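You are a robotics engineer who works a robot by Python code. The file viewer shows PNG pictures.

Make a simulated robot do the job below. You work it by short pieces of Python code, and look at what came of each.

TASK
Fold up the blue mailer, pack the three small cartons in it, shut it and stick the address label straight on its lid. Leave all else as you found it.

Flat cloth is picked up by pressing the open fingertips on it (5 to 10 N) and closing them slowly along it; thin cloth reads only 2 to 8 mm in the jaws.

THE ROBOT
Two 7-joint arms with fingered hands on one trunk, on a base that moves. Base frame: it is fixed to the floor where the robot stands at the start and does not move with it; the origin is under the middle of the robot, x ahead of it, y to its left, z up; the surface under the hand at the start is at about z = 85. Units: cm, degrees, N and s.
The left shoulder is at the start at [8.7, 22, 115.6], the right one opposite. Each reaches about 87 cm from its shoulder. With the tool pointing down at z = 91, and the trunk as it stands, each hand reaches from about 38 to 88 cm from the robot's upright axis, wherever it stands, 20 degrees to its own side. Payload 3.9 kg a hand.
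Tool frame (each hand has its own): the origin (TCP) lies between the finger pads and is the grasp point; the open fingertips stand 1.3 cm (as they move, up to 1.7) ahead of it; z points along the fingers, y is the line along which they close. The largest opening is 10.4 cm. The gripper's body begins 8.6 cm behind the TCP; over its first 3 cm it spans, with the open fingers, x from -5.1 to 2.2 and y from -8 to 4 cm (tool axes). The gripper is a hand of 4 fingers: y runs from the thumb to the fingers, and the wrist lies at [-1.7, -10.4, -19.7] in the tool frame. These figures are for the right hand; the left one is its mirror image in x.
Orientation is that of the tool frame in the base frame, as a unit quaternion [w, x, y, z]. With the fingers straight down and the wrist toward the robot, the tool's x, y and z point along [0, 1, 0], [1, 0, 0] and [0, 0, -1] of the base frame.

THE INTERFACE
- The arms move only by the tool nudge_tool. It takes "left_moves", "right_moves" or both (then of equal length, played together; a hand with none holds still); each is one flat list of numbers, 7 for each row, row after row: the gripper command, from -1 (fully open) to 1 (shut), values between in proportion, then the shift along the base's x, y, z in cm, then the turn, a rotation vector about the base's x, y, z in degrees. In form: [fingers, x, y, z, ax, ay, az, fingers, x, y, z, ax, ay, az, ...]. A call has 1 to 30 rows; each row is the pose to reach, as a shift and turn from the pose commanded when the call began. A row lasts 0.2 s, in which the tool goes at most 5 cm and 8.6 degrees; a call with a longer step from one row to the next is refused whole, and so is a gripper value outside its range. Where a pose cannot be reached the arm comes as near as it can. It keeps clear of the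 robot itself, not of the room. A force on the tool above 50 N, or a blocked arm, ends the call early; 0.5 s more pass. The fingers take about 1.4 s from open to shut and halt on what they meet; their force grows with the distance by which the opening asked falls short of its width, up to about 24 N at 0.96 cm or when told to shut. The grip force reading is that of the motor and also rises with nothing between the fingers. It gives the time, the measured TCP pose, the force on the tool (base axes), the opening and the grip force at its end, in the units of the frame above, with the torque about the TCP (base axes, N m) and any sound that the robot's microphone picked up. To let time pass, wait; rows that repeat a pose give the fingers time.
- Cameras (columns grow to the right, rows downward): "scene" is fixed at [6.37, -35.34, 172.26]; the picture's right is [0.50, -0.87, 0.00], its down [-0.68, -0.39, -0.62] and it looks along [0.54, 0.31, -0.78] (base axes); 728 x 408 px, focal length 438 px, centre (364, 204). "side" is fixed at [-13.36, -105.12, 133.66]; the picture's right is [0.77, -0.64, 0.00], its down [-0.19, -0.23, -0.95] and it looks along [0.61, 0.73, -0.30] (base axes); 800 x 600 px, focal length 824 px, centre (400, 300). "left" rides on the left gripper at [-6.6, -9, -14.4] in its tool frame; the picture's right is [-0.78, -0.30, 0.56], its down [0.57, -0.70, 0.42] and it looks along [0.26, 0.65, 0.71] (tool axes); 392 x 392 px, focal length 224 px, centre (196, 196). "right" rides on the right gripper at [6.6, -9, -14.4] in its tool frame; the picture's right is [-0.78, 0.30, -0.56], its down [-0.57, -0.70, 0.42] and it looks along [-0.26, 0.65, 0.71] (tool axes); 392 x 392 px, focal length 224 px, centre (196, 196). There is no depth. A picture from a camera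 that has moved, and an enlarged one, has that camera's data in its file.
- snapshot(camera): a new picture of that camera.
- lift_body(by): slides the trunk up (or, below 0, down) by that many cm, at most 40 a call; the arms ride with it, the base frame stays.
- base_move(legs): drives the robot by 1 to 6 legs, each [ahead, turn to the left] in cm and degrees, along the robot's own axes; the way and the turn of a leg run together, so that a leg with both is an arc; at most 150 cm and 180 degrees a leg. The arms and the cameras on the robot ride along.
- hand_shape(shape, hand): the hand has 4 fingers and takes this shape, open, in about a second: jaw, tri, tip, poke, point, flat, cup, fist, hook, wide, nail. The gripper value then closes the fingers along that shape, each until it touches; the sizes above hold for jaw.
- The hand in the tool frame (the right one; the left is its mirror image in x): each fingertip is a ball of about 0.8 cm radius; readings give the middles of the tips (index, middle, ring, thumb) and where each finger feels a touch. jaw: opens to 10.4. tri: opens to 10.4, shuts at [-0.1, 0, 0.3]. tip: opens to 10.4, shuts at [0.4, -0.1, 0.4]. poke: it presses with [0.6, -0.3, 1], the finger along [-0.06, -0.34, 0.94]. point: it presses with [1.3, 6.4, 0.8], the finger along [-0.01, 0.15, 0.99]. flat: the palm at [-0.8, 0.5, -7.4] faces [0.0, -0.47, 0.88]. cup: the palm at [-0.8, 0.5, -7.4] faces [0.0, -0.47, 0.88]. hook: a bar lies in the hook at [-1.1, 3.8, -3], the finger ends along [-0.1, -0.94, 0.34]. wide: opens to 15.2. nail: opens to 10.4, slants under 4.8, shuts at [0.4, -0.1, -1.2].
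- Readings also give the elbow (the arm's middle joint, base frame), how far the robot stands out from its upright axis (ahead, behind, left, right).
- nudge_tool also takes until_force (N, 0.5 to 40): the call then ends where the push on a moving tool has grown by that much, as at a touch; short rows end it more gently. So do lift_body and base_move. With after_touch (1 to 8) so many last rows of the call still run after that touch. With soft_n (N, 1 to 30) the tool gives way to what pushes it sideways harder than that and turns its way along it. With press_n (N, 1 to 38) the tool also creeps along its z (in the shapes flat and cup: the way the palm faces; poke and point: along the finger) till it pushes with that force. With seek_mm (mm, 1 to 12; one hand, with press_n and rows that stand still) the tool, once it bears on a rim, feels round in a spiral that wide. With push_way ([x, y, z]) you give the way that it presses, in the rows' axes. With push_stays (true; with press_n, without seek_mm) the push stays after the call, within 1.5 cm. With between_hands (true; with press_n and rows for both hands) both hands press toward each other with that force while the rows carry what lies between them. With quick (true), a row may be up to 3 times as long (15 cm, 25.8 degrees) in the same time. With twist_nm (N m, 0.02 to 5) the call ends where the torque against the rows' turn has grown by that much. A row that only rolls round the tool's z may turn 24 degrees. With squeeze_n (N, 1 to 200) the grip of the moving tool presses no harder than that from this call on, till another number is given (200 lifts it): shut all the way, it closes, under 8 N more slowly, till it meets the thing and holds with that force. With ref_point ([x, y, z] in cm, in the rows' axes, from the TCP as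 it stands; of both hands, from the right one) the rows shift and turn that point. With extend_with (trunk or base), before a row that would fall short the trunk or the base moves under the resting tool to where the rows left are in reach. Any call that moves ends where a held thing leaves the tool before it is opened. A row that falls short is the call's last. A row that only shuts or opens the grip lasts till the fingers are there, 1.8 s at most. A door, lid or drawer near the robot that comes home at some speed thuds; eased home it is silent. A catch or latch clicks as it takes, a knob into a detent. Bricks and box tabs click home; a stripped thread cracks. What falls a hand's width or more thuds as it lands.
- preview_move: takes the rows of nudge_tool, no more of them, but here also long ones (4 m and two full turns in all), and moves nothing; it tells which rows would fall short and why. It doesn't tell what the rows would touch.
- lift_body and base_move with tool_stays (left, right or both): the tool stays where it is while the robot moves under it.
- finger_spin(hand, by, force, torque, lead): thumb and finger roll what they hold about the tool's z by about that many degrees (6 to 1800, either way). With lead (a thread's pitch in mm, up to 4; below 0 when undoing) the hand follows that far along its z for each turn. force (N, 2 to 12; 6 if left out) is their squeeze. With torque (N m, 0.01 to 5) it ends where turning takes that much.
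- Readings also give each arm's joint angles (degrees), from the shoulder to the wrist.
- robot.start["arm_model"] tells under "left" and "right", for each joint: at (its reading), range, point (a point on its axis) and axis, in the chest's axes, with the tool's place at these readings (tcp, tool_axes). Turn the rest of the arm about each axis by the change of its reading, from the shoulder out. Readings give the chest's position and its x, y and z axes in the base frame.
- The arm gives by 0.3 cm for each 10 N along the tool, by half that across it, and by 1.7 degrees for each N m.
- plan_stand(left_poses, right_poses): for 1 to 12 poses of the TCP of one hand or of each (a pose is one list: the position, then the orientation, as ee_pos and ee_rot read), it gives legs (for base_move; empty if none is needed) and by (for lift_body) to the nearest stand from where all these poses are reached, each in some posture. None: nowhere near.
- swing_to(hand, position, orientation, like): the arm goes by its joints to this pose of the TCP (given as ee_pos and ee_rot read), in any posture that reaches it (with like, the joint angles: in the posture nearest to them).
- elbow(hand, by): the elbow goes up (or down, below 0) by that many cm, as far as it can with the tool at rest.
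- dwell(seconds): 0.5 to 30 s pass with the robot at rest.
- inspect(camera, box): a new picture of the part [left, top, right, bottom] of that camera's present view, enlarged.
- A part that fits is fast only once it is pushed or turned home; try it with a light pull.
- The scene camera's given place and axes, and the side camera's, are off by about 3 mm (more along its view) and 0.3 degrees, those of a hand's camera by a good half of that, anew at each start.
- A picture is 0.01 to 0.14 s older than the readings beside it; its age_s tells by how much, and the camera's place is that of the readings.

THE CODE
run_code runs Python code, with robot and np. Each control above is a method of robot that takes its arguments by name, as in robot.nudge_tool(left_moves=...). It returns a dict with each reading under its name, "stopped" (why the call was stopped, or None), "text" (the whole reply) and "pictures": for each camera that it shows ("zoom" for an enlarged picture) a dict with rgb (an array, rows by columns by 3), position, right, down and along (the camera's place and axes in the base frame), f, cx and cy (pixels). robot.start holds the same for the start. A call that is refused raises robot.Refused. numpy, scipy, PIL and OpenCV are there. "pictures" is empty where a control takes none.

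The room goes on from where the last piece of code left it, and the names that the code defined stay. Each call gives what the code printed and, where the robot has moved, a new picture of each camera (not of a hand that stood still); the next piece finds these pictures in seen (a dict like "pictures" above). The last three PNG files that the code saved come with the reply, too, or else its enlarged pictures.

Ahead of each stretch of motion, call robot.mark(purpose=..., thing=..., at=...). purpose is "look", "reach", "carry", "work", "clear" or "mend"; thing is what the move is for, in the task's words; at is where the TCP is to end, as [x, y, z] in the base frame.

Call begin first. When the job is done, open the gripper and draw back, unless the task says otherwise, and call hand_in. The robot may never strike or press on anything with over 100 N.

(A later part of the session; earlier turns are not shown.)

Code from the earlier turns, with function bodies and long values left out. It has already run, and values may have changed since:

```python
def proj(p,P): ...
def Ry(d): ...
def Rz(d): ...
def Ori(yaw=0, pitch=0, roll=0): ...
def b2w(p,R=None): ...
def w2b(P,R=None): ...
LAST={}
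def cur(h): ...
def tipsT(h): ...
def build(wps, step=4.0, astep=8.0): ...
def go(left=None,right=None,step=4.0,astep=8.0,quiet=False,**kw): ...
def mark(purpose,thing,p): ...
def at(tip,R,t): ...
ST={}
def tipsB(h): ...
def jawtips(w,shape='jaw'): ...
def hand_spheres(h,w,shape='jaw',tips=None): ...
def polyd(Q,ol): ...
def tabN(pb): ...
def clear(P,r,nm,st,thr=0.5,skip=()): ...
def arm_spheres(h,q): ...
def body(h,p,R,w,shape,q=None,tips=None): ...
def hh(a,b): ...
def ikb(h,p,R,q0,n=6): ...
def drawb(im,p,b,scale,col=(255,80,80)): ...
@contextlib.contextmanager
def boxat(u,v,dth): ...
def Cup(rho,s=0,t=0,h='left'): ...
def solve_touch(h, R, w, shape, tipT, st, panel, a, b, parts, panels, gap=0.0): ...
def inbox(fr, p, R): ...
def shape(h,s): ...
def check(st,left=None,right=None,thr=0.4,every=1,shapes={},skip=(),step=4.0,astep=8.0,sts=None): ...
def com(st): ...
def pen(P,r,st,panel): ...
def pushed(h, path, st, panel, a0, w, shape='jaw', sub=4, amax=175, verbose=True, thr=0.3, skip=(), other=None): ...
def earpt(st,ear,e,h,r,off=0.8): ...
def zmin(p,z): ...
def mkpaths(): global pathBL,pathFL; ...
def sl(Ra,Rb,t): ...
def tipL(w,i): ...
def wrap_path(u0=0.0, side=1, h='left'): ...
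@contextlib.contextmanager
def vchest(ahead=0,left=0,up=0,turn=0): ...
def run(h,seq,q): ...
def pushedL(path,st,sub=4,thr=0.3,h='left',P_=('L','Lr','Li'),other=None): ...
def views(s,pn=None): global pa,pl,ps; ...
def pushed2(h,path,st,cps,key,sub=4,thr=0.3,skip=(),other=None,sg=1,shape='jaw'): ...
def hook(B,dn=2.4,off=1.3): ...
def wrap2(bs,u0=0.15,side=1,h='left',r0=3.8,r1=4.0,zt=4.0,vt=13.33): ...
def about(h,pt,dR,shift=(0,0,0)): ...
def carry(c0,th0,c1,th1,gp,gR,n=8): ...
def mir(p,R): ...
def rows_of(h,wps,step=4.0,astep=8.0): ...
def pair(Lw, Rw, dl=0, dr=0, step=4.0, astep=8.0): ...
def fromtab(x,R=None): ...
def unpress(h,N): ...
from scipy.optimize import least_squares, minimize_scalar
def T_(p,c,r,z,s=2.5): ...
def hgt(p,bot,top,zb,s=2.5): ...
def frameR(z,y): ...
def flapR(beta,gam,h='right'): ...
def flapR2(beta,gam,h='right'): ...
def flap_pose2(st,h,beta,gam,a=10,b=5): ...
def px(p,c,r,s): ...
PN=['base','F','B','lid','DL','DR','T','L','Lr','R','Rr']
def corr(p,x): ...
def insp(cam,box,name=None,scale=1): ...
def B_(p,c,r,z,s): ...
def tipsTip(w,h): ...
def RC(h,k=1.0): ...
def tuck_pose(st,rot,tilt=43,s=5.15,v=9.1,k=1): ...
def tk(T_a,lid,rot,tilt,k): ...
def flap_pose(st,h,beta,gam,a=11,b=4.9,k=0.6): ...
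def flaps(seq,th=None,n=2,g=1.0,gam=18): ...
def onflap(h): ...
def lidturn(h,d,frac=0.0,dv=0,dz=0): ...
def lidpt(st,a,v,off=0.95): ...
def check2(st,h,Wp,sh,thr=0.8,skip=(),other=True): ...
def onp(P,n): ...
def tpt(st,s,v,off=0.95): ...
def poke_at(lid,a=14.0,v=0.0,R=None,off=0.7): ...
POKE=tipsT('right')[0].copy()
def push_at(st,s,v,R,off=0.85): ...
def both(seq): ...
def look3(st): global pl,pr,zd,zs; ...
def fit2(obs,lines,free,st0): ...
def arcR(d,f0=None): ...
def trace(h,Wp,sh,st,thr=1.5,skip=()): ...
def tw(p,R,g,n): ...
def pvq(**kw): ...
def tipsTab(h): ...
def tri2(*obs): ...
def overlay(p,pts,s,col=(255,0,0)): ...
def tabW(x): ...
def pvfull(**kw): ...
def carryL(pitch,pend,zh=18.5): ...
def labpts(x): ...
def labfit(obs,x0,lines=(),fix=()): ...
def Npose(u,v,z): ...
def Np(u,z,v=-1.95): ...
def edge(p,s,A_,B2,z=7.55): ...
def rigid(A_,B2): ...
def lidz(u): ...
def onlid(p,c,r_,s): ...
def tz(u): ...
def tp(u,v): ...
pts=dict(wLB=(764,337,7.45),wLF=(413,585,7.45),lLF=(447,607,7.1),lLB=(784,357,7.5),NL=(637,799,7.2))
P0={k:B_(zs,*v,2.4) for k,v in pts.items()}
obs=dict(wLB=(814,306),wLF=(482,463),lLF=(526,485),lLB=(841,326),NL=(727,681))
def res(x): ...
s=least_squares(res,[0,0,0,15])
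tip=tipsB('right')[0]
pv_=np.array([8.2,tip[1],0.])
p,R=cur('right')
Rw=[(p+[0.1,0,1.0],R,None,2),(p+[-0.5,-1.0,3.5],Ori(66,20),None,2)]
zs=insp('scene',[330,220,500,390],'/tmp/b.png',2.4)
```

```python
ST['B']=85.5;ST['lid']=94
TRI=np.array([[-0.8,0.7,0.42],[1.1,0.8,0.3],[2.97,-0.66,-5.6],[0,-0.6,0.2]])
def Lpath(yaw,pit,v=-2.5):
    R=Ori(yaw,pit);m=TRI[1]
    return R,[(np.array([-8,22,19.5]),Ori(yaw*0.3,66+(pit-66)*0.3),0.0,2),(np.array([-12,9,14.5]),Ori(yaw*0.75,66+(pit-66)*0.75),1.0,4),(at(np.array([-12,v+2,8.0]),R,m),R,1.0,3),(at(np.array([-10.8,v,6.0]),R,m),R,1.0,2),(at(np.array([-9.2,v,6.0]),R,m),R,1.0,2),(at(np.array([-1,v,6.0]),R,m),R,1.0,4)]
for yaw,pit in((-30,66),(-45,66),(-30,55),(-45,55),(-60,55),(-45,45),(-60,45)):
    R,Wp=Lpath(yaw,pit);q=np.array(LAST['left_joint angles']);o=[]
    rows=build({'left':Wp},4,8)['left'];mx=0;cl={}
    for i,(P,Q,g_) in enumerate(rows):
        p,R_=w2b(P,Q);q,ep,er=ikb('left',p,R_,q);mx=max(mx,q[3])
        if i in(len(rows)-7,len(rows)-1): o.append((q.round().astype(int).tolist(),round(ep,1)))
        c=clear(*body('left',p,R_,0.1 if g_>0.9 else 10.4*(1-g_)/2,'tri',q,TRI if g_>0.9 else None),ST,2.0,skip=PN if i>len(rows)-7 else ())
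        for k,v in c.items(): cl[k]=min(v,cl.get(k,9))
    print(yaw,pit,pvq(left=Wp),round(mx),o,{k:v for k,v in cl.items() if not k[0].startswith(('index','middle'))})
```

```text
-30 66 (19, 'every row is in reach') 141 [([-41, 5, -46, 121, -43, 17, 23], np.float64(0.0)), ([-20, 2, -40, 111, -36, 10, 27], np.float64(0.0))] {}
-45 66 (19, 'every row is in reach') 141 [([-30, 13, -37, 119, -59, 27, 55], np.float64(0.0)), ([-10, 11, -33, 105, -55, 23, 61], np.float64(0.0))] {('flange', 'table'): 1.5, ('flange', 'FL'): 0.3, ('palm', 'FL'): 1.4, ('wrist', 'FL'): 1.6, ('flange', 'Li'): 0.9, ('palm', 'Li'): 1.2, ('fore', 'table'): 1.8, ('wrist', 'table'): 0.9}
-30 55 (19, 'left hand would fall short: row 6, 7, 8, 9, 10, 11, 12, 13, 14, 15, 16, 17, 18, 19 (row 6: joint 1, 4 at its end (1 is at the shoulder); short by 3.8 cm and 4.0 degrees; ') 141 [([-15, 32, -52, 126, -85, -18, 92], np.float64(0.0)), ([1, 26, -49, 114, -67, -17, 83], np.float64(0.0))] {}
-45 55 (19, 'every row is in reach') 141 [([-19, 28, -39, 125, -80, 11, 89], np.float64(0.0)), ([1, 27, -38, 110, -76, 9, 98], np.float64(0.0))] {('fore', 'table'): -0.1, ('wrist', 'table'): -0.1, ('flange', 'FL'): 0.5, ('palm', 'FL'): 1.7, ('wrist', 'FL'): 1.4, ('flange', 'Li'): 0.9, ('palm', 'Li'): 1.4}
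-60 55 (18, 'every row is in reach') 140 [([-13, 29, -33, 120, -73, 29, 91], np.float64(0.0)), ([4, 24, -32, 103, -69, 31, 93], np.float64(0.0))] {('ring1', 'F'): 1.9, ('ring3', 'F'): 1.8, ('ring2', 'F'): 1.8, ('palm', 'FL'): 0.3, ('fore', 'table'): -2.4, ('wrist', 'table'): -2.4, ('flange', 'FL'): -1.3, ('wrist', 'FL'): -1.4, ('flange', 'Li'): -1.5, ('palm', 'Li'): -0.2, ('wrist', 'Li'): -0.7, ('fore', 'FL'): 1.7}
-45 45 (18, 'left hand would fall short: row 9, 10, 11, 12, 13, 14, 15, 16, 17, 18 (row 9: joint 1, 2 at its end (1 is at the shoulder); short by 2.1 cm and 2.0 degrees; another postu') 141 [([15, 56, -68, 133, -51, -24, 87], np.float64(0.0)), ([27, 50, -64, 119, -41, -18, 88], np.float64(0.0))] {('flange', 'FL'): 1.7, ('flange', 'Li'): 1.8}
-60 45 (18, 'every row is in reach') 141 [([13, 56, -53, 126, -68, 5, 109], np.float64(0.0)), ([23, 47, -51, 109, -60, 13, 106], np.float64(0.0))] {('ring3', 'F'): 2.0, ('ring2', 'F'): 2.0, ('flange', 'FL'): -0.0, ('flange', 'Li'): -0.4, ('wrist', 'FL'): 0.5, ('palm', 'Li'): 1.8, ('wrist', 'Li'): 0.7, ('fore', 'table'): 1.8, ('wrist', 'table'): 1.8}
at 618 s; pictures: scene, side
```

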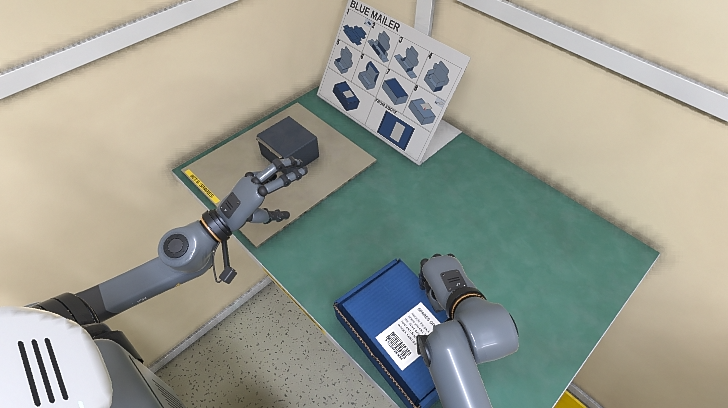

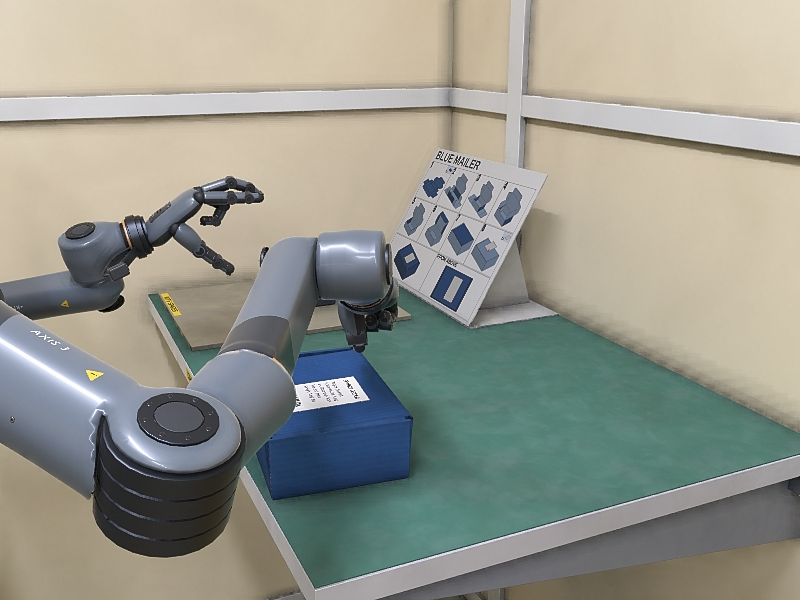

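```python
p,R=fromtab(np.array([-3.1,54.35,8.8]),Ori(0,70));q=np.array([-3.3,18.5,28.4,85.0,-42.4,33.5,65.0])
print('at the dispenser',{k:v for k,v in clear(*body('left',p,R,0.1,'tri',q,TRI),ST,4.0).items() if k[1] in('table','tray','wallL')})
def Lpath(yaw,pit,v=2.6):
    R=Ori(yaw,pit);m=TRI[1]
    return R,[(np.array([-5.5,22,18.5]),Ori(yaw*0.35,66),0.0,2),(np.array([-8.5,11,14.0]),Ori(yaw*0.8,66+(pit-66)*0.4),1.0,3),(at(np.array([-11.0,v+2.5,10.0]),R,m),Ori(yaw,66+(pit-66)*0.8),1.0,2),(at(np.array([-10.9,v,6.2]),R,m),R,1.0,3),(at(np.array([-9.2,v,6.1]),R,m),R,1.0,2),(at(np.array([-1,v,6.1]),R,m),R,1.0,4)]
for yaw,pit in((-15,66),(-25,66),(-15,60),(-25,60),(-32,60),(-25,55),(-35,52)):
    R,Wp=Lpath(yaw,pit);q=np.array(LAST['left_joint angles']);o=[]
    rows=build({'left':Wp},4,8)['left'];mx=0;cl={}
    for i,(P,Q,g_) in enumerate(rows):
        p,R_=w2b(P,Q);q,ep,er=ikb('left',p,R_,q);mx=max(mx,q[3])
        if i in(len(rows)-7,len(rows)-1): o.append((q.round().astype(int).tolist(),round(float(ep),1)))
        c=clear(*body('left',p,R_,0.1 if g_>0.9 else 10.4*(1-g_)/2,'tri',q,TRI if g_>0.9 else None),ST,4.0,skip=PN if i>len(rows)-7 else ())
        for k,v in c.items(): cl[k]=min(v,cl.get(k,9))
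    print(yaw,pit,pvq(left=Wp),round(mx),o,{k:v for k,v in cl.items() if k[1]=='table' or v<1.0})
```

```text
at the dispenser {('flange', 'tray'): 3.2, ('camera', 'tray'): 1.6, ('fore', 'tray'): -1.1, ('bracket', 'tray'): 3.3, ('wrist', 'tray'): -1.1, ('flange', 'table'): 3.9, ('camera', 'table'): 2.3, ('fore', 'table'): -1.9, ('bracket', 'table'): 4.0, ('wrist', 'table'): -1.9}
-15 66 (19, 'every row is in reach') 139 [([-7, 41, -60, 122, -103, -46, 114], 0.0), ([5, 35, -55, 111, -94, -41, 115], 0.0)] {('thumb2', 'table'): 3.5, ('thumb3', 'table'): 3.5, ('thumb1', 'table'): 3.4, ('flange', 'table'): 3.7}
-25 66 (19, 'every row is in reach') 138 [([-45, 6, -41, 125, -42, 20, 23], 0.0), ([-23, 3, -36, 114, -36, 10, 26], 0.0)] {('thumb2', 'table'): 3.5, ('thumb3', 'table'): 3.5, ('thumb1', 'table'): 3.4, ('flange', 'table'): 2.6, ('wrist', 'table'): 3.8}
-15 60 (19, 'every row is in reach') 139 [([-15, 37, -55, 126, -98, -37, 105], 0.0), ([-2, 28, -49, 114, -87, -31, 101], 0.0)] {('thumb2', 'table'): 3.8, ('thumb3', 'table'): 3.8}
-25 60 (19, 'every row is in reach') 138 [([-45, 7, -41, 127, -56, 13, 38], 0.0), ([-20, 7, -37, 116, -51, 2, 46], 0.0)] {('thumb2', 'table'): 3.8, ('thumb3', 'table'): 3.8}
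-32 60 (19, 'every row is in reach') 137 [([-39, 13, -36, 127, -63, 16, 54], 0.0), ([-15, 15, -34, 114, -59, 7, 64], 0.0)] {('thumb2', 'table'): 3.8, ('thumb3', 'table'): 3.8, ('palm', 'FL'): 0.1, ('palm', 'Li'): 0.4, ('flange', 'table'): 3.5}
-25 55 (19, 'every row is in reach') 138 [([-41, 12, -40, 129, -73, 6, 60], 0.0), ([-11, 22, -41, 118, -61, -11, 70], 0.0)] {}
-35 52 (19, 'every row is in reach') 137 [([-27, 30, -31, 131, -99, 8, 109], 0.0), ([-13, 14, -22, 117, -109, 22, 120], 0.0)] {('palm', 'FL'): 0.7, ('palm', 'Li'): 0.9, ('fore', 'table'): 2.0, ('wrist', 'table'): 2.0}
at 626 s; pictures: scene, side
```

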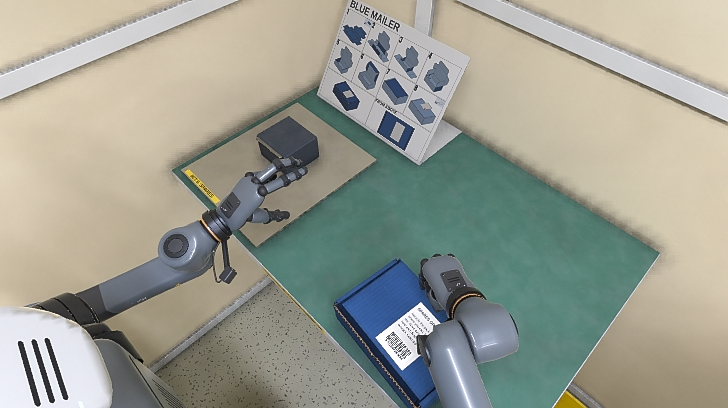

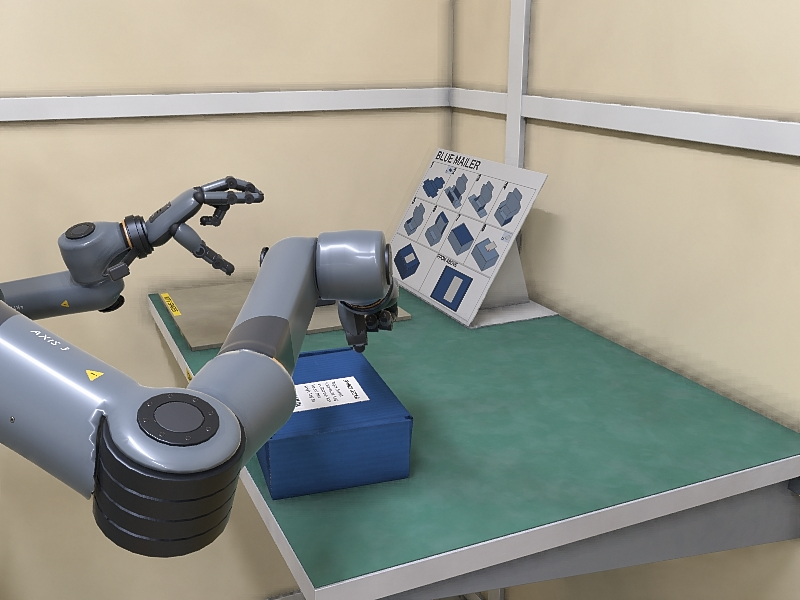

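```python
RSq,Wp=Lpath(-14,62);RB=Ori(70,8)
Lw=Wp[:4]
Rw=[(at(np.array([9.0,2.7,10.8]),Ori(68,14),POKE),Ori(68,14),None,2),(at(np.array([10.3,2.6,9.2]),RB,POKE),RB,None,2),(at(np.array([10.3,2.6,7.2]),RB,POKE),RB,None,2),(at(np.array([9.9,2.6,6.4]),RB,POKE),RB,None,2)]
kw=pair(Lw,Rw,dr=3);print(pvq(**kw))
q=np.array(LAST['right_joint angles'])
for tip in((9.9,2.6,6.4),(9.3,2.6,6.4),(17.5,2.6,6.4)):
    p=at(np.array(tip),RB,POKE);q,ep,er=ikb('right',p,RB,q);print(q.round(),ep.round(1),clear(*body('right',p,RB,0.1,'poke',q,tipsT('right')),ST,1.0))
mark('mend','blue mailer',Lw[-1][0])
r=go(**kw)
zs=insp('scene',[330,220,500,390],'/tmp/b.png',2.4)
zD=insp('side',[210,330,450,510],'/tmp/a.png',2)
```

```text
(13, 'every row is in reach')
[ 54.  51. -51. 104.  79. -53.  -8.] 0.0 {('index2', 'B'): 0.6, ('index3', 'B'): 0.5, ('index2', 'lid'): 0.7, ('index3', 'lid'): 0.7}
[ 53.  52. -51. 106.  79. -52.  -7.] 0.0 {('index2', 'B'): -0.0, ('index3', 'B'): -0.1, ('index2', 'lid'): 0.1, ('index3', 'lid'): 0.1}
[ 61.  42. -51.  82.  87. -55. -22.] 0.0 {}
t 631.5 stopped: None
left p [-11.76   1.74   5.58] F [0.3 0.3 1. ] w 0.01 g 10.3 q [ -24   30  -47  125 -113  -29  115]
    tips [[-11.46, 0.96, 5.56], [-11.12, 2.73, 5.68], [-16.16, 5.86, 7.52], [-11.82, 1.89, 4.75]]
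right p [10.51  2.48  6.31] F [ 0.7 -0.1 -0.8] w 0.0 g 0.0 q [ 53  51 -50 104  78 -54  -7]
    tips [[9.87, 2.79, 6.0], [11.23, 1.13, 10.75], [12.89, 0.17, 11.53], [9.67, 1.77, 10.14]]
  > left joints allow a turn about the tool's z of : [260.0, -60.0]
  > right joints allow a turn about the tool's z of : [170.0, -160.0]
at 632 s; pictures: scene, right, left, side, b.png, a.png
```

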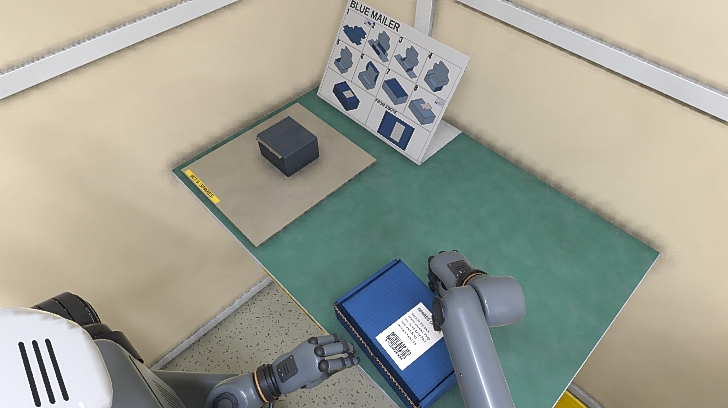

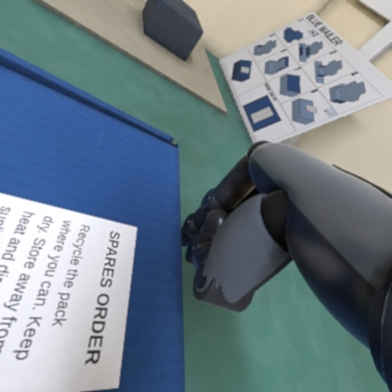

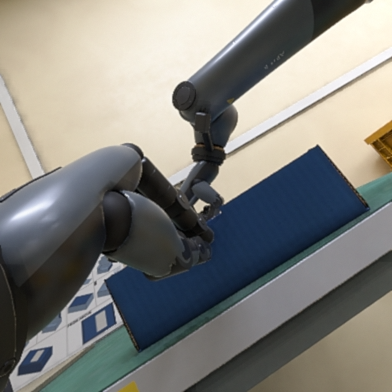

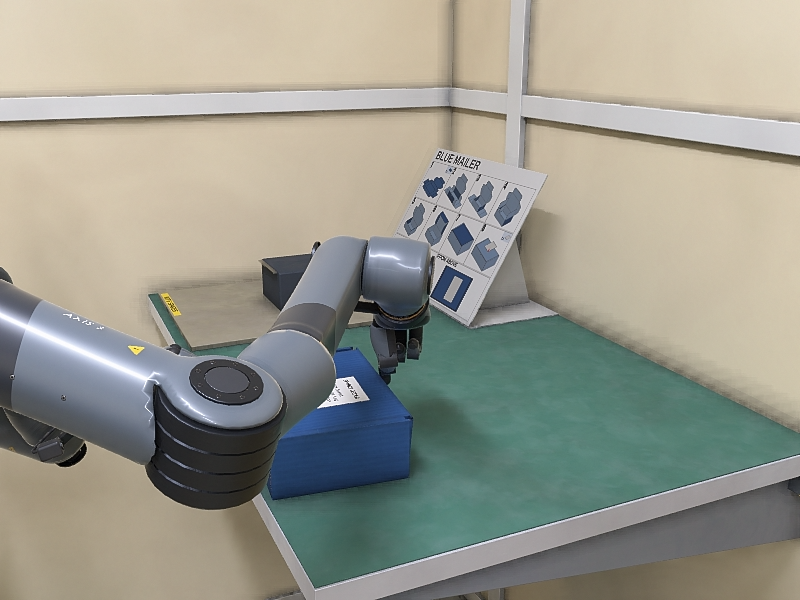

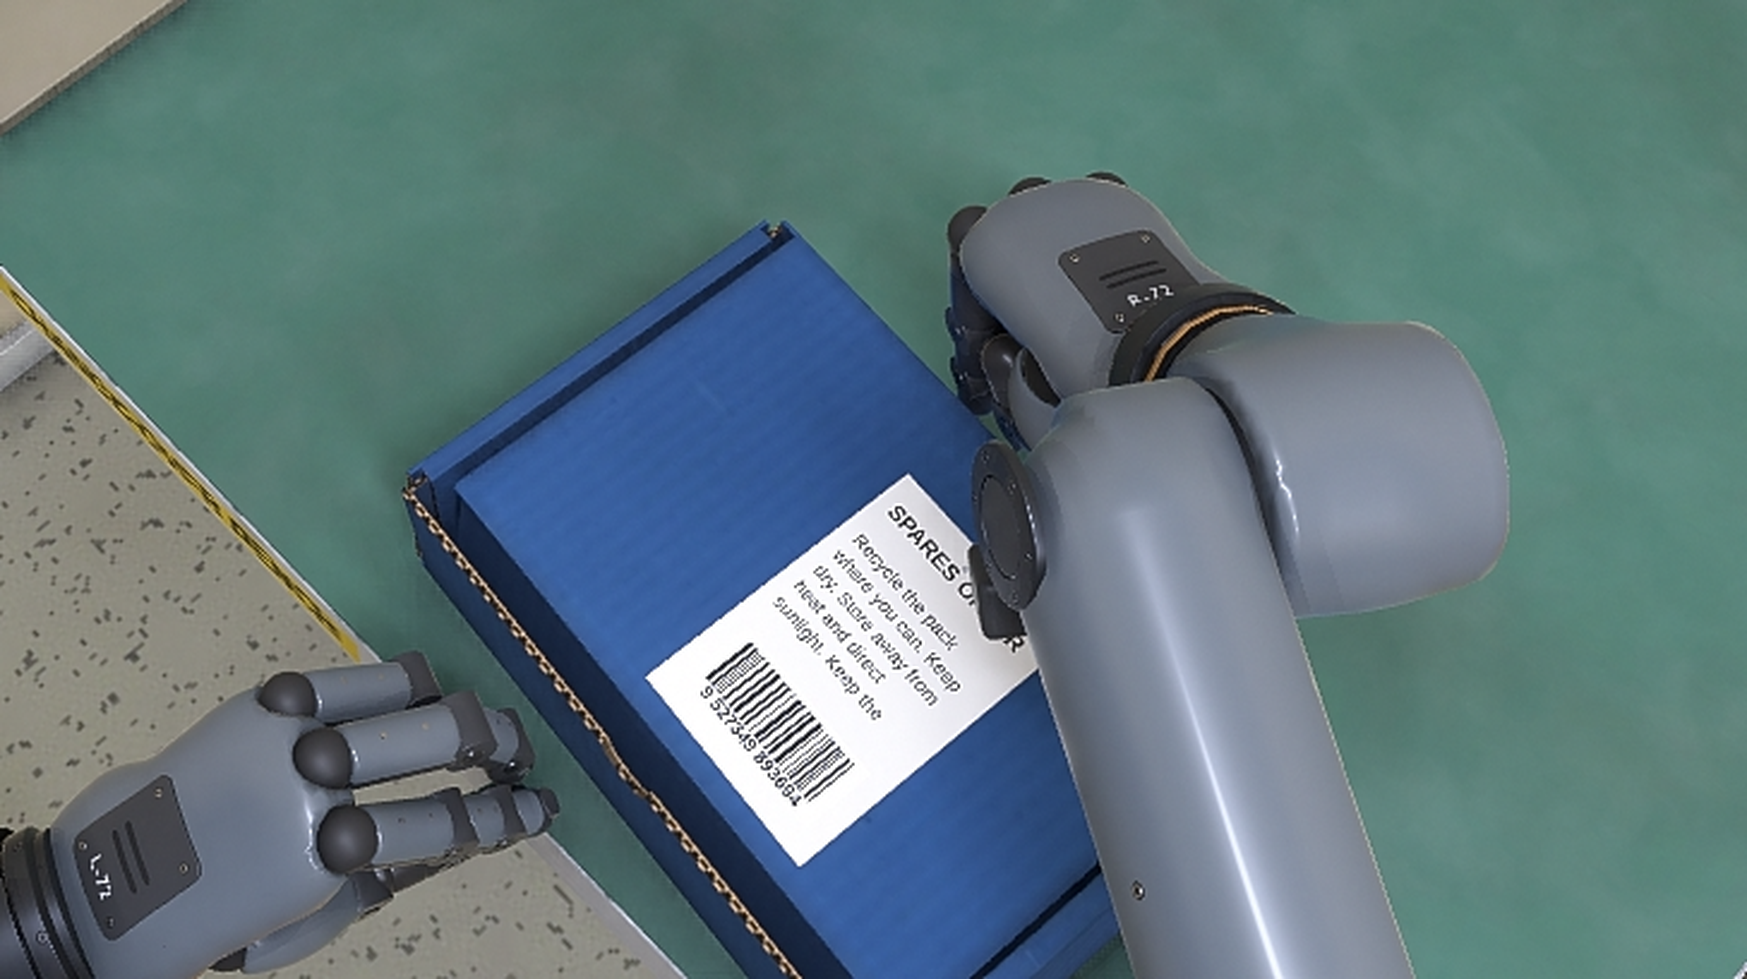

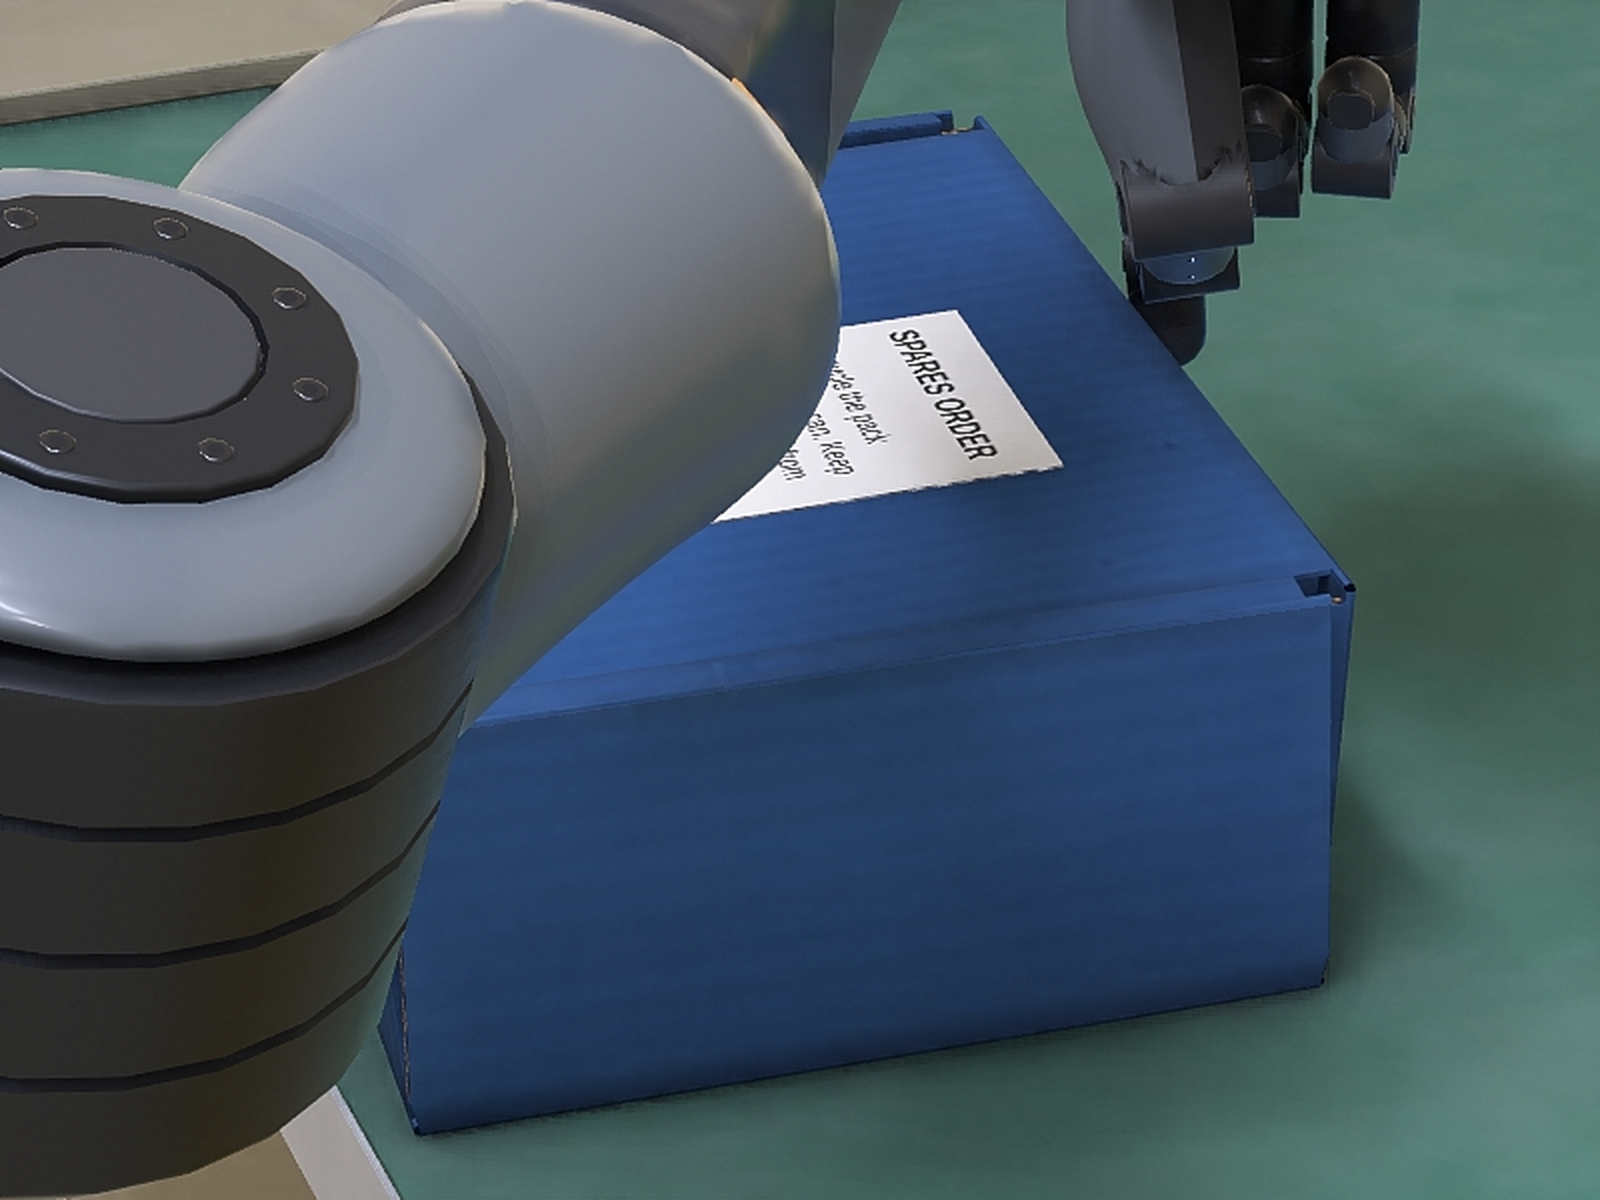

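```python
p,R=cur('left')
Lw=[(p+[1.3,0.1,0.4],R,1.0,2),(p+[4.2,0.1,0.4],R,1.0,12)]
print(pvq(left=Lw))
mark('mend','blue mailer',p+[3.4,0.1,0.4])
r=go(left=Lw,until_force=7)
zs=insp('scene',[330,220,500,390],'/tmp/b.png',2.4)
zD=insp('side',[210,330,450,510],'/tmp/a.png',2)
```

```text
(14, 'every row is in reach')
ended early/short in chunk 0
t 635.2 stopped: stopped in row 14 (left hand): the force on the tool changed by as much as was asked; the commanded pose now lies on the row's line, as far along as the tool got
left p [-7.93  1.93  6.13] F [-2.4  0.   0.3] w 0.01 g 9.6 q [ -20   25  -43  122 -110  -24  112]
    tips [[-7.55, 1.08, 6.28], [-7.41, 3.0, 6.08], [-12.94, 6.33, 8.61], [-8.03, 1.91, 5.5]]
right p [10.74  2.5   6.42] F [2.  0.4 0.1] w 0.0 g 0.1 q [ 53  50 -49 104  78 -54  -8]
    tips [[10.1, 2.82, 6.11], [11.46, 1.16, 10.86], [13.11, 0.19, 11.64], [9.89, 1.8, 10.25]]
  > right_touch : [[1.34, 0.12, -0.94], None, None, None]
  > left joints allow a turn about the tool's z of : [300.0, -60.0]
  > stopped in row 14 (left hand) : the force on the tool changed by as much as was asked; the commanded pose now lies on the row's line, as far along as the tool got
at 635 s; pictures: scene, left, side, b.png, a.png
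```

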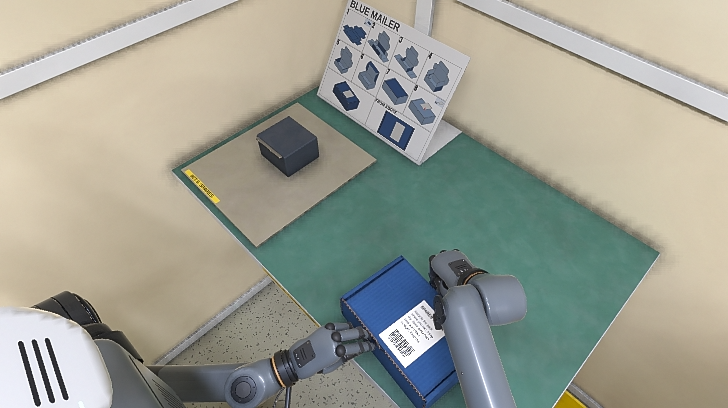

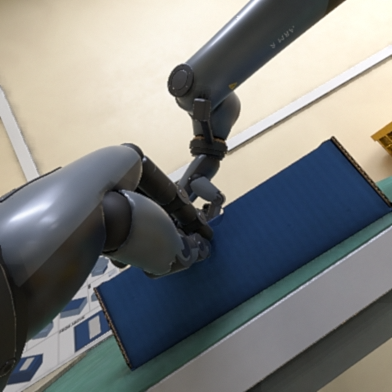

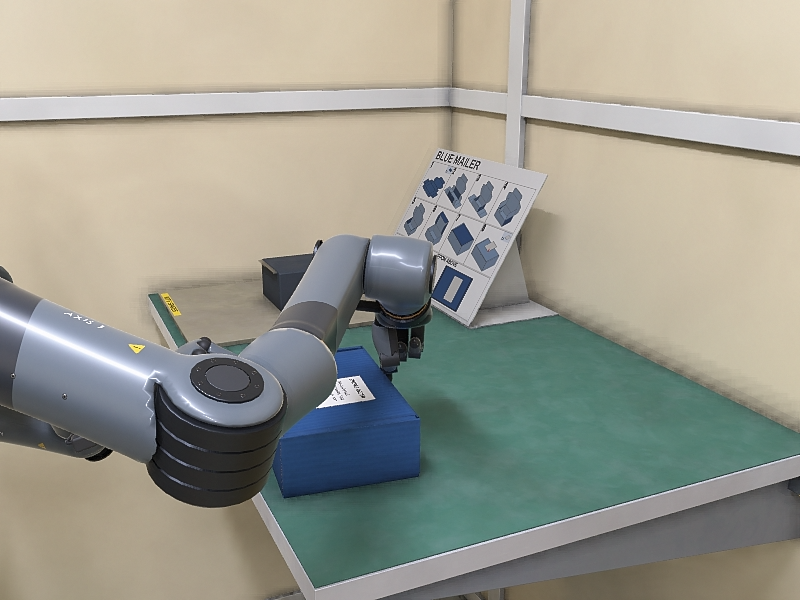

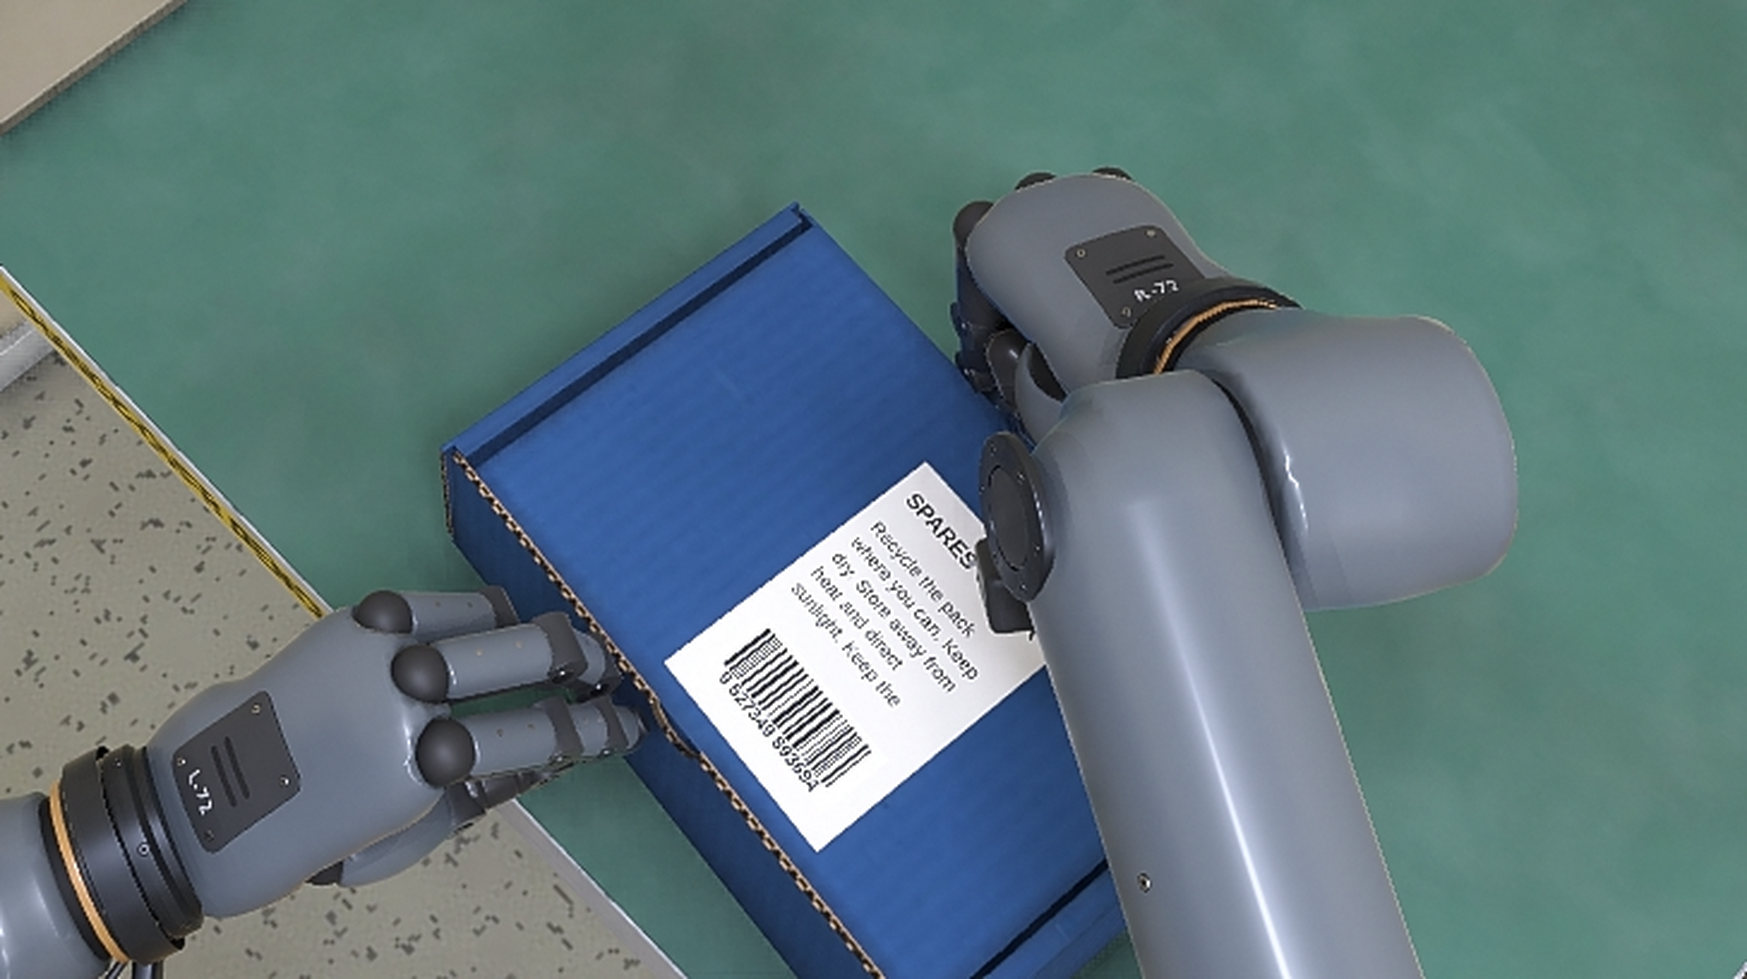

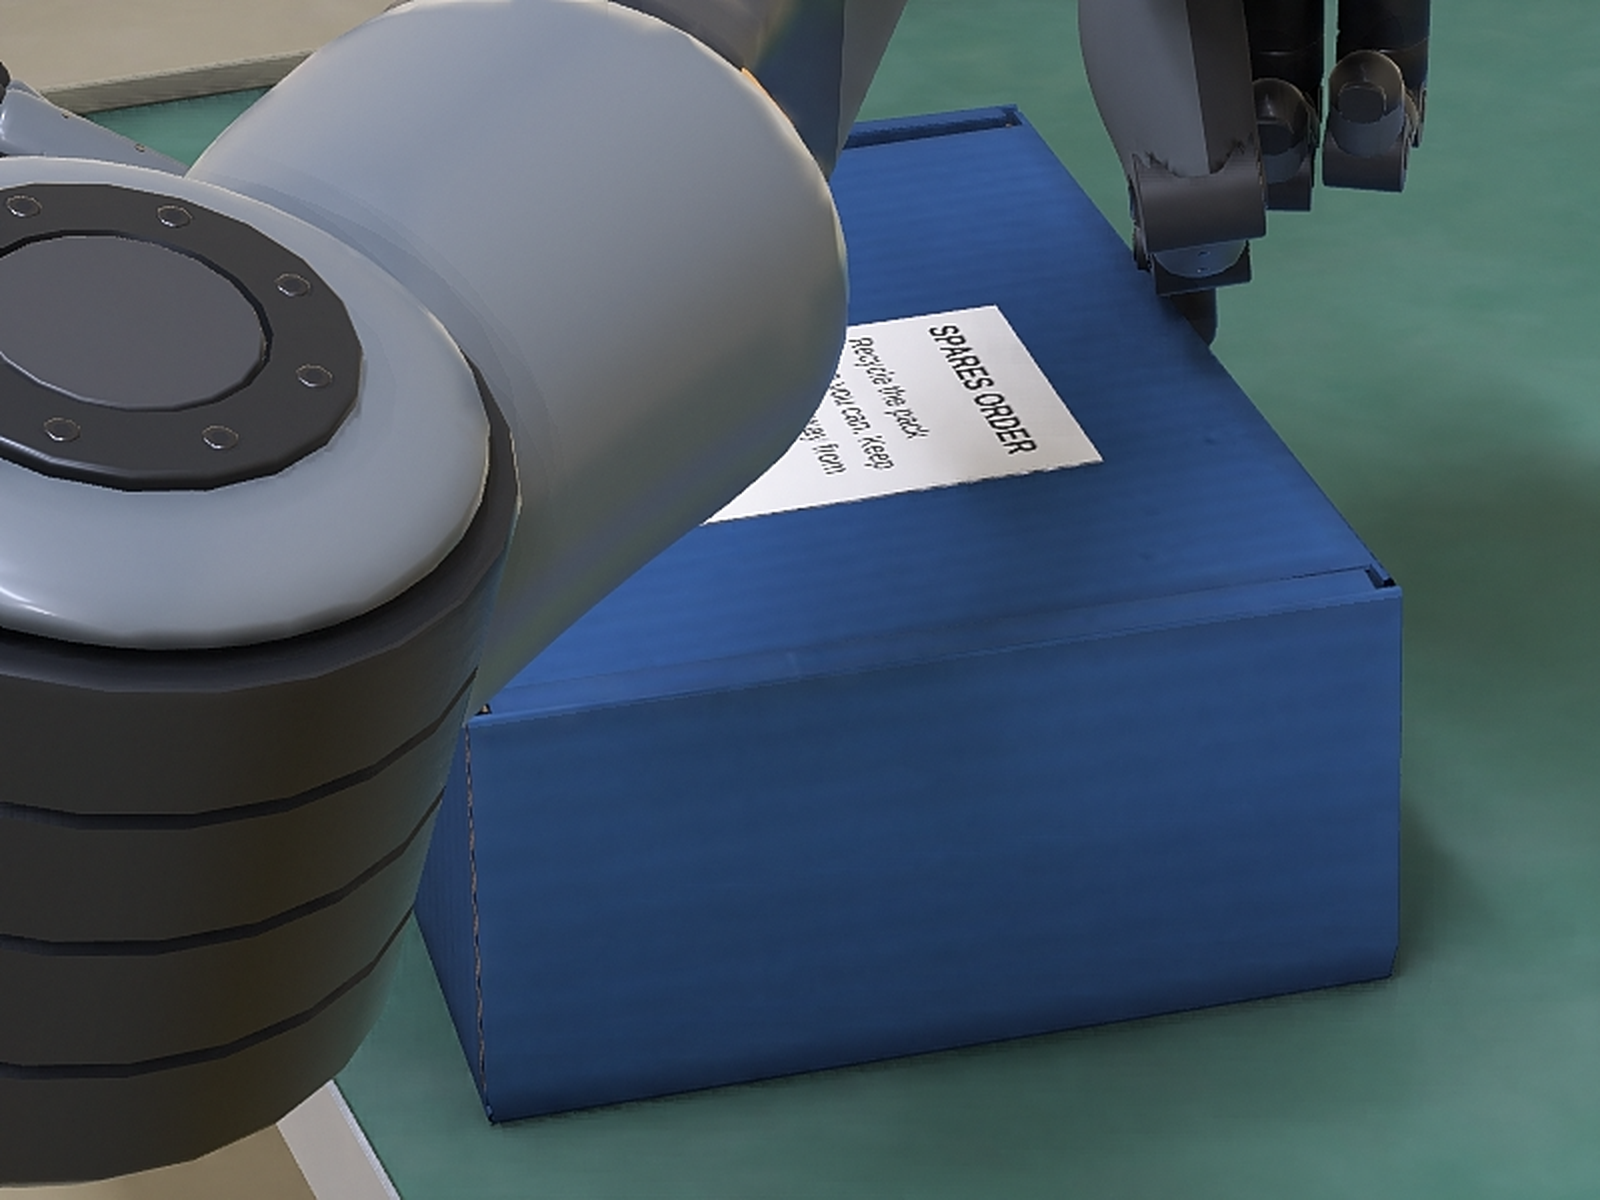

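```python
pl_,Rl=cur('left');pr_,Rr=cur('right');D=np.array([7.0,0.5,0])
fr=[0.04,0.14,0.3,0.5,0.7,0.86,0.96,1.0]
Lw=[(pl_+D*f,Rl,1.0,1) for f in fr];Rw=[(pr_+D*f,Rr,None,1) for f in fr]
print(pvq(left=Lw,right=Rw))
q=np.array(LAST['left_joint angles']);ok=True
for w in Lw[1::2]:
    q,ep,er=ikb('left',w[0],w[1],q);c={k:v for k,v in clear(*body('left',w[0],w[1],0.1,'tri',q,TRI),ST,5.0,skip=PN).items() if k[1]=='table' and not k[0].startswith(('thumb','index','middle'))};print(q.round(),c);ok&=all(v>2 for v in c.values())
if ok:
    mark('mend','blue mailer',Lw[-1][0])
    r=go(left=Lw,right=Rw,until_force=10)
    zs=insp('scene',[330,200,500,370],'/tmp/b.png',2.4)
```

```text
(8, 'every row is in reach')
[ -15.   27.  -46.  120. -103.  -27.  109.] {}
[-10.  27. -46. 117. -97. -28. 106.] {}
[ -7.  25. -44. 114. -95. -27. 106.] {('flange', 'table'): 4.9}
[ -5.  25. -44. 113. -94. -27. 106.] {('flange', 'table'): 4.3, ('fore', 'table'): 4.6, ('wrist', 'table'): 4.6}
t 638.7 stopped: None
left p [-1.01  2.44  6.26] F [-1.9  0.6  0.1] w 0.01 g 9.9 q [ -11   18  -38  113 -103  -19  109]
    tips [[-0.63, 1.59, 6.41], [-0.59, 3.51, 6.12], [-6.01, 6.86, 8.74], [-1.11, 2.42, 5.63]]
right p [17.54  3.    6.49] F [1.7 0.1 0.8] w 0.0 g 0.0 q [ 60  42 -49  84  84 -56 -20]
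    tips [[16.97, 3.47, 6.09], [18.27, 1.67, 10.93], [19.92, 0.71, 11.71], [16.75, 2.34, 10.39]]
  > right_touch : [[1.43, 0.13, -0.92], None, None, None]
  > left joints allow a turn about the tool's z of : [340.0, -50.0]
  > right joints allow a turn about the tool's z of : [160.0, -50.0]
at 639 s; pictures: scene, right, left, side, b.png
```

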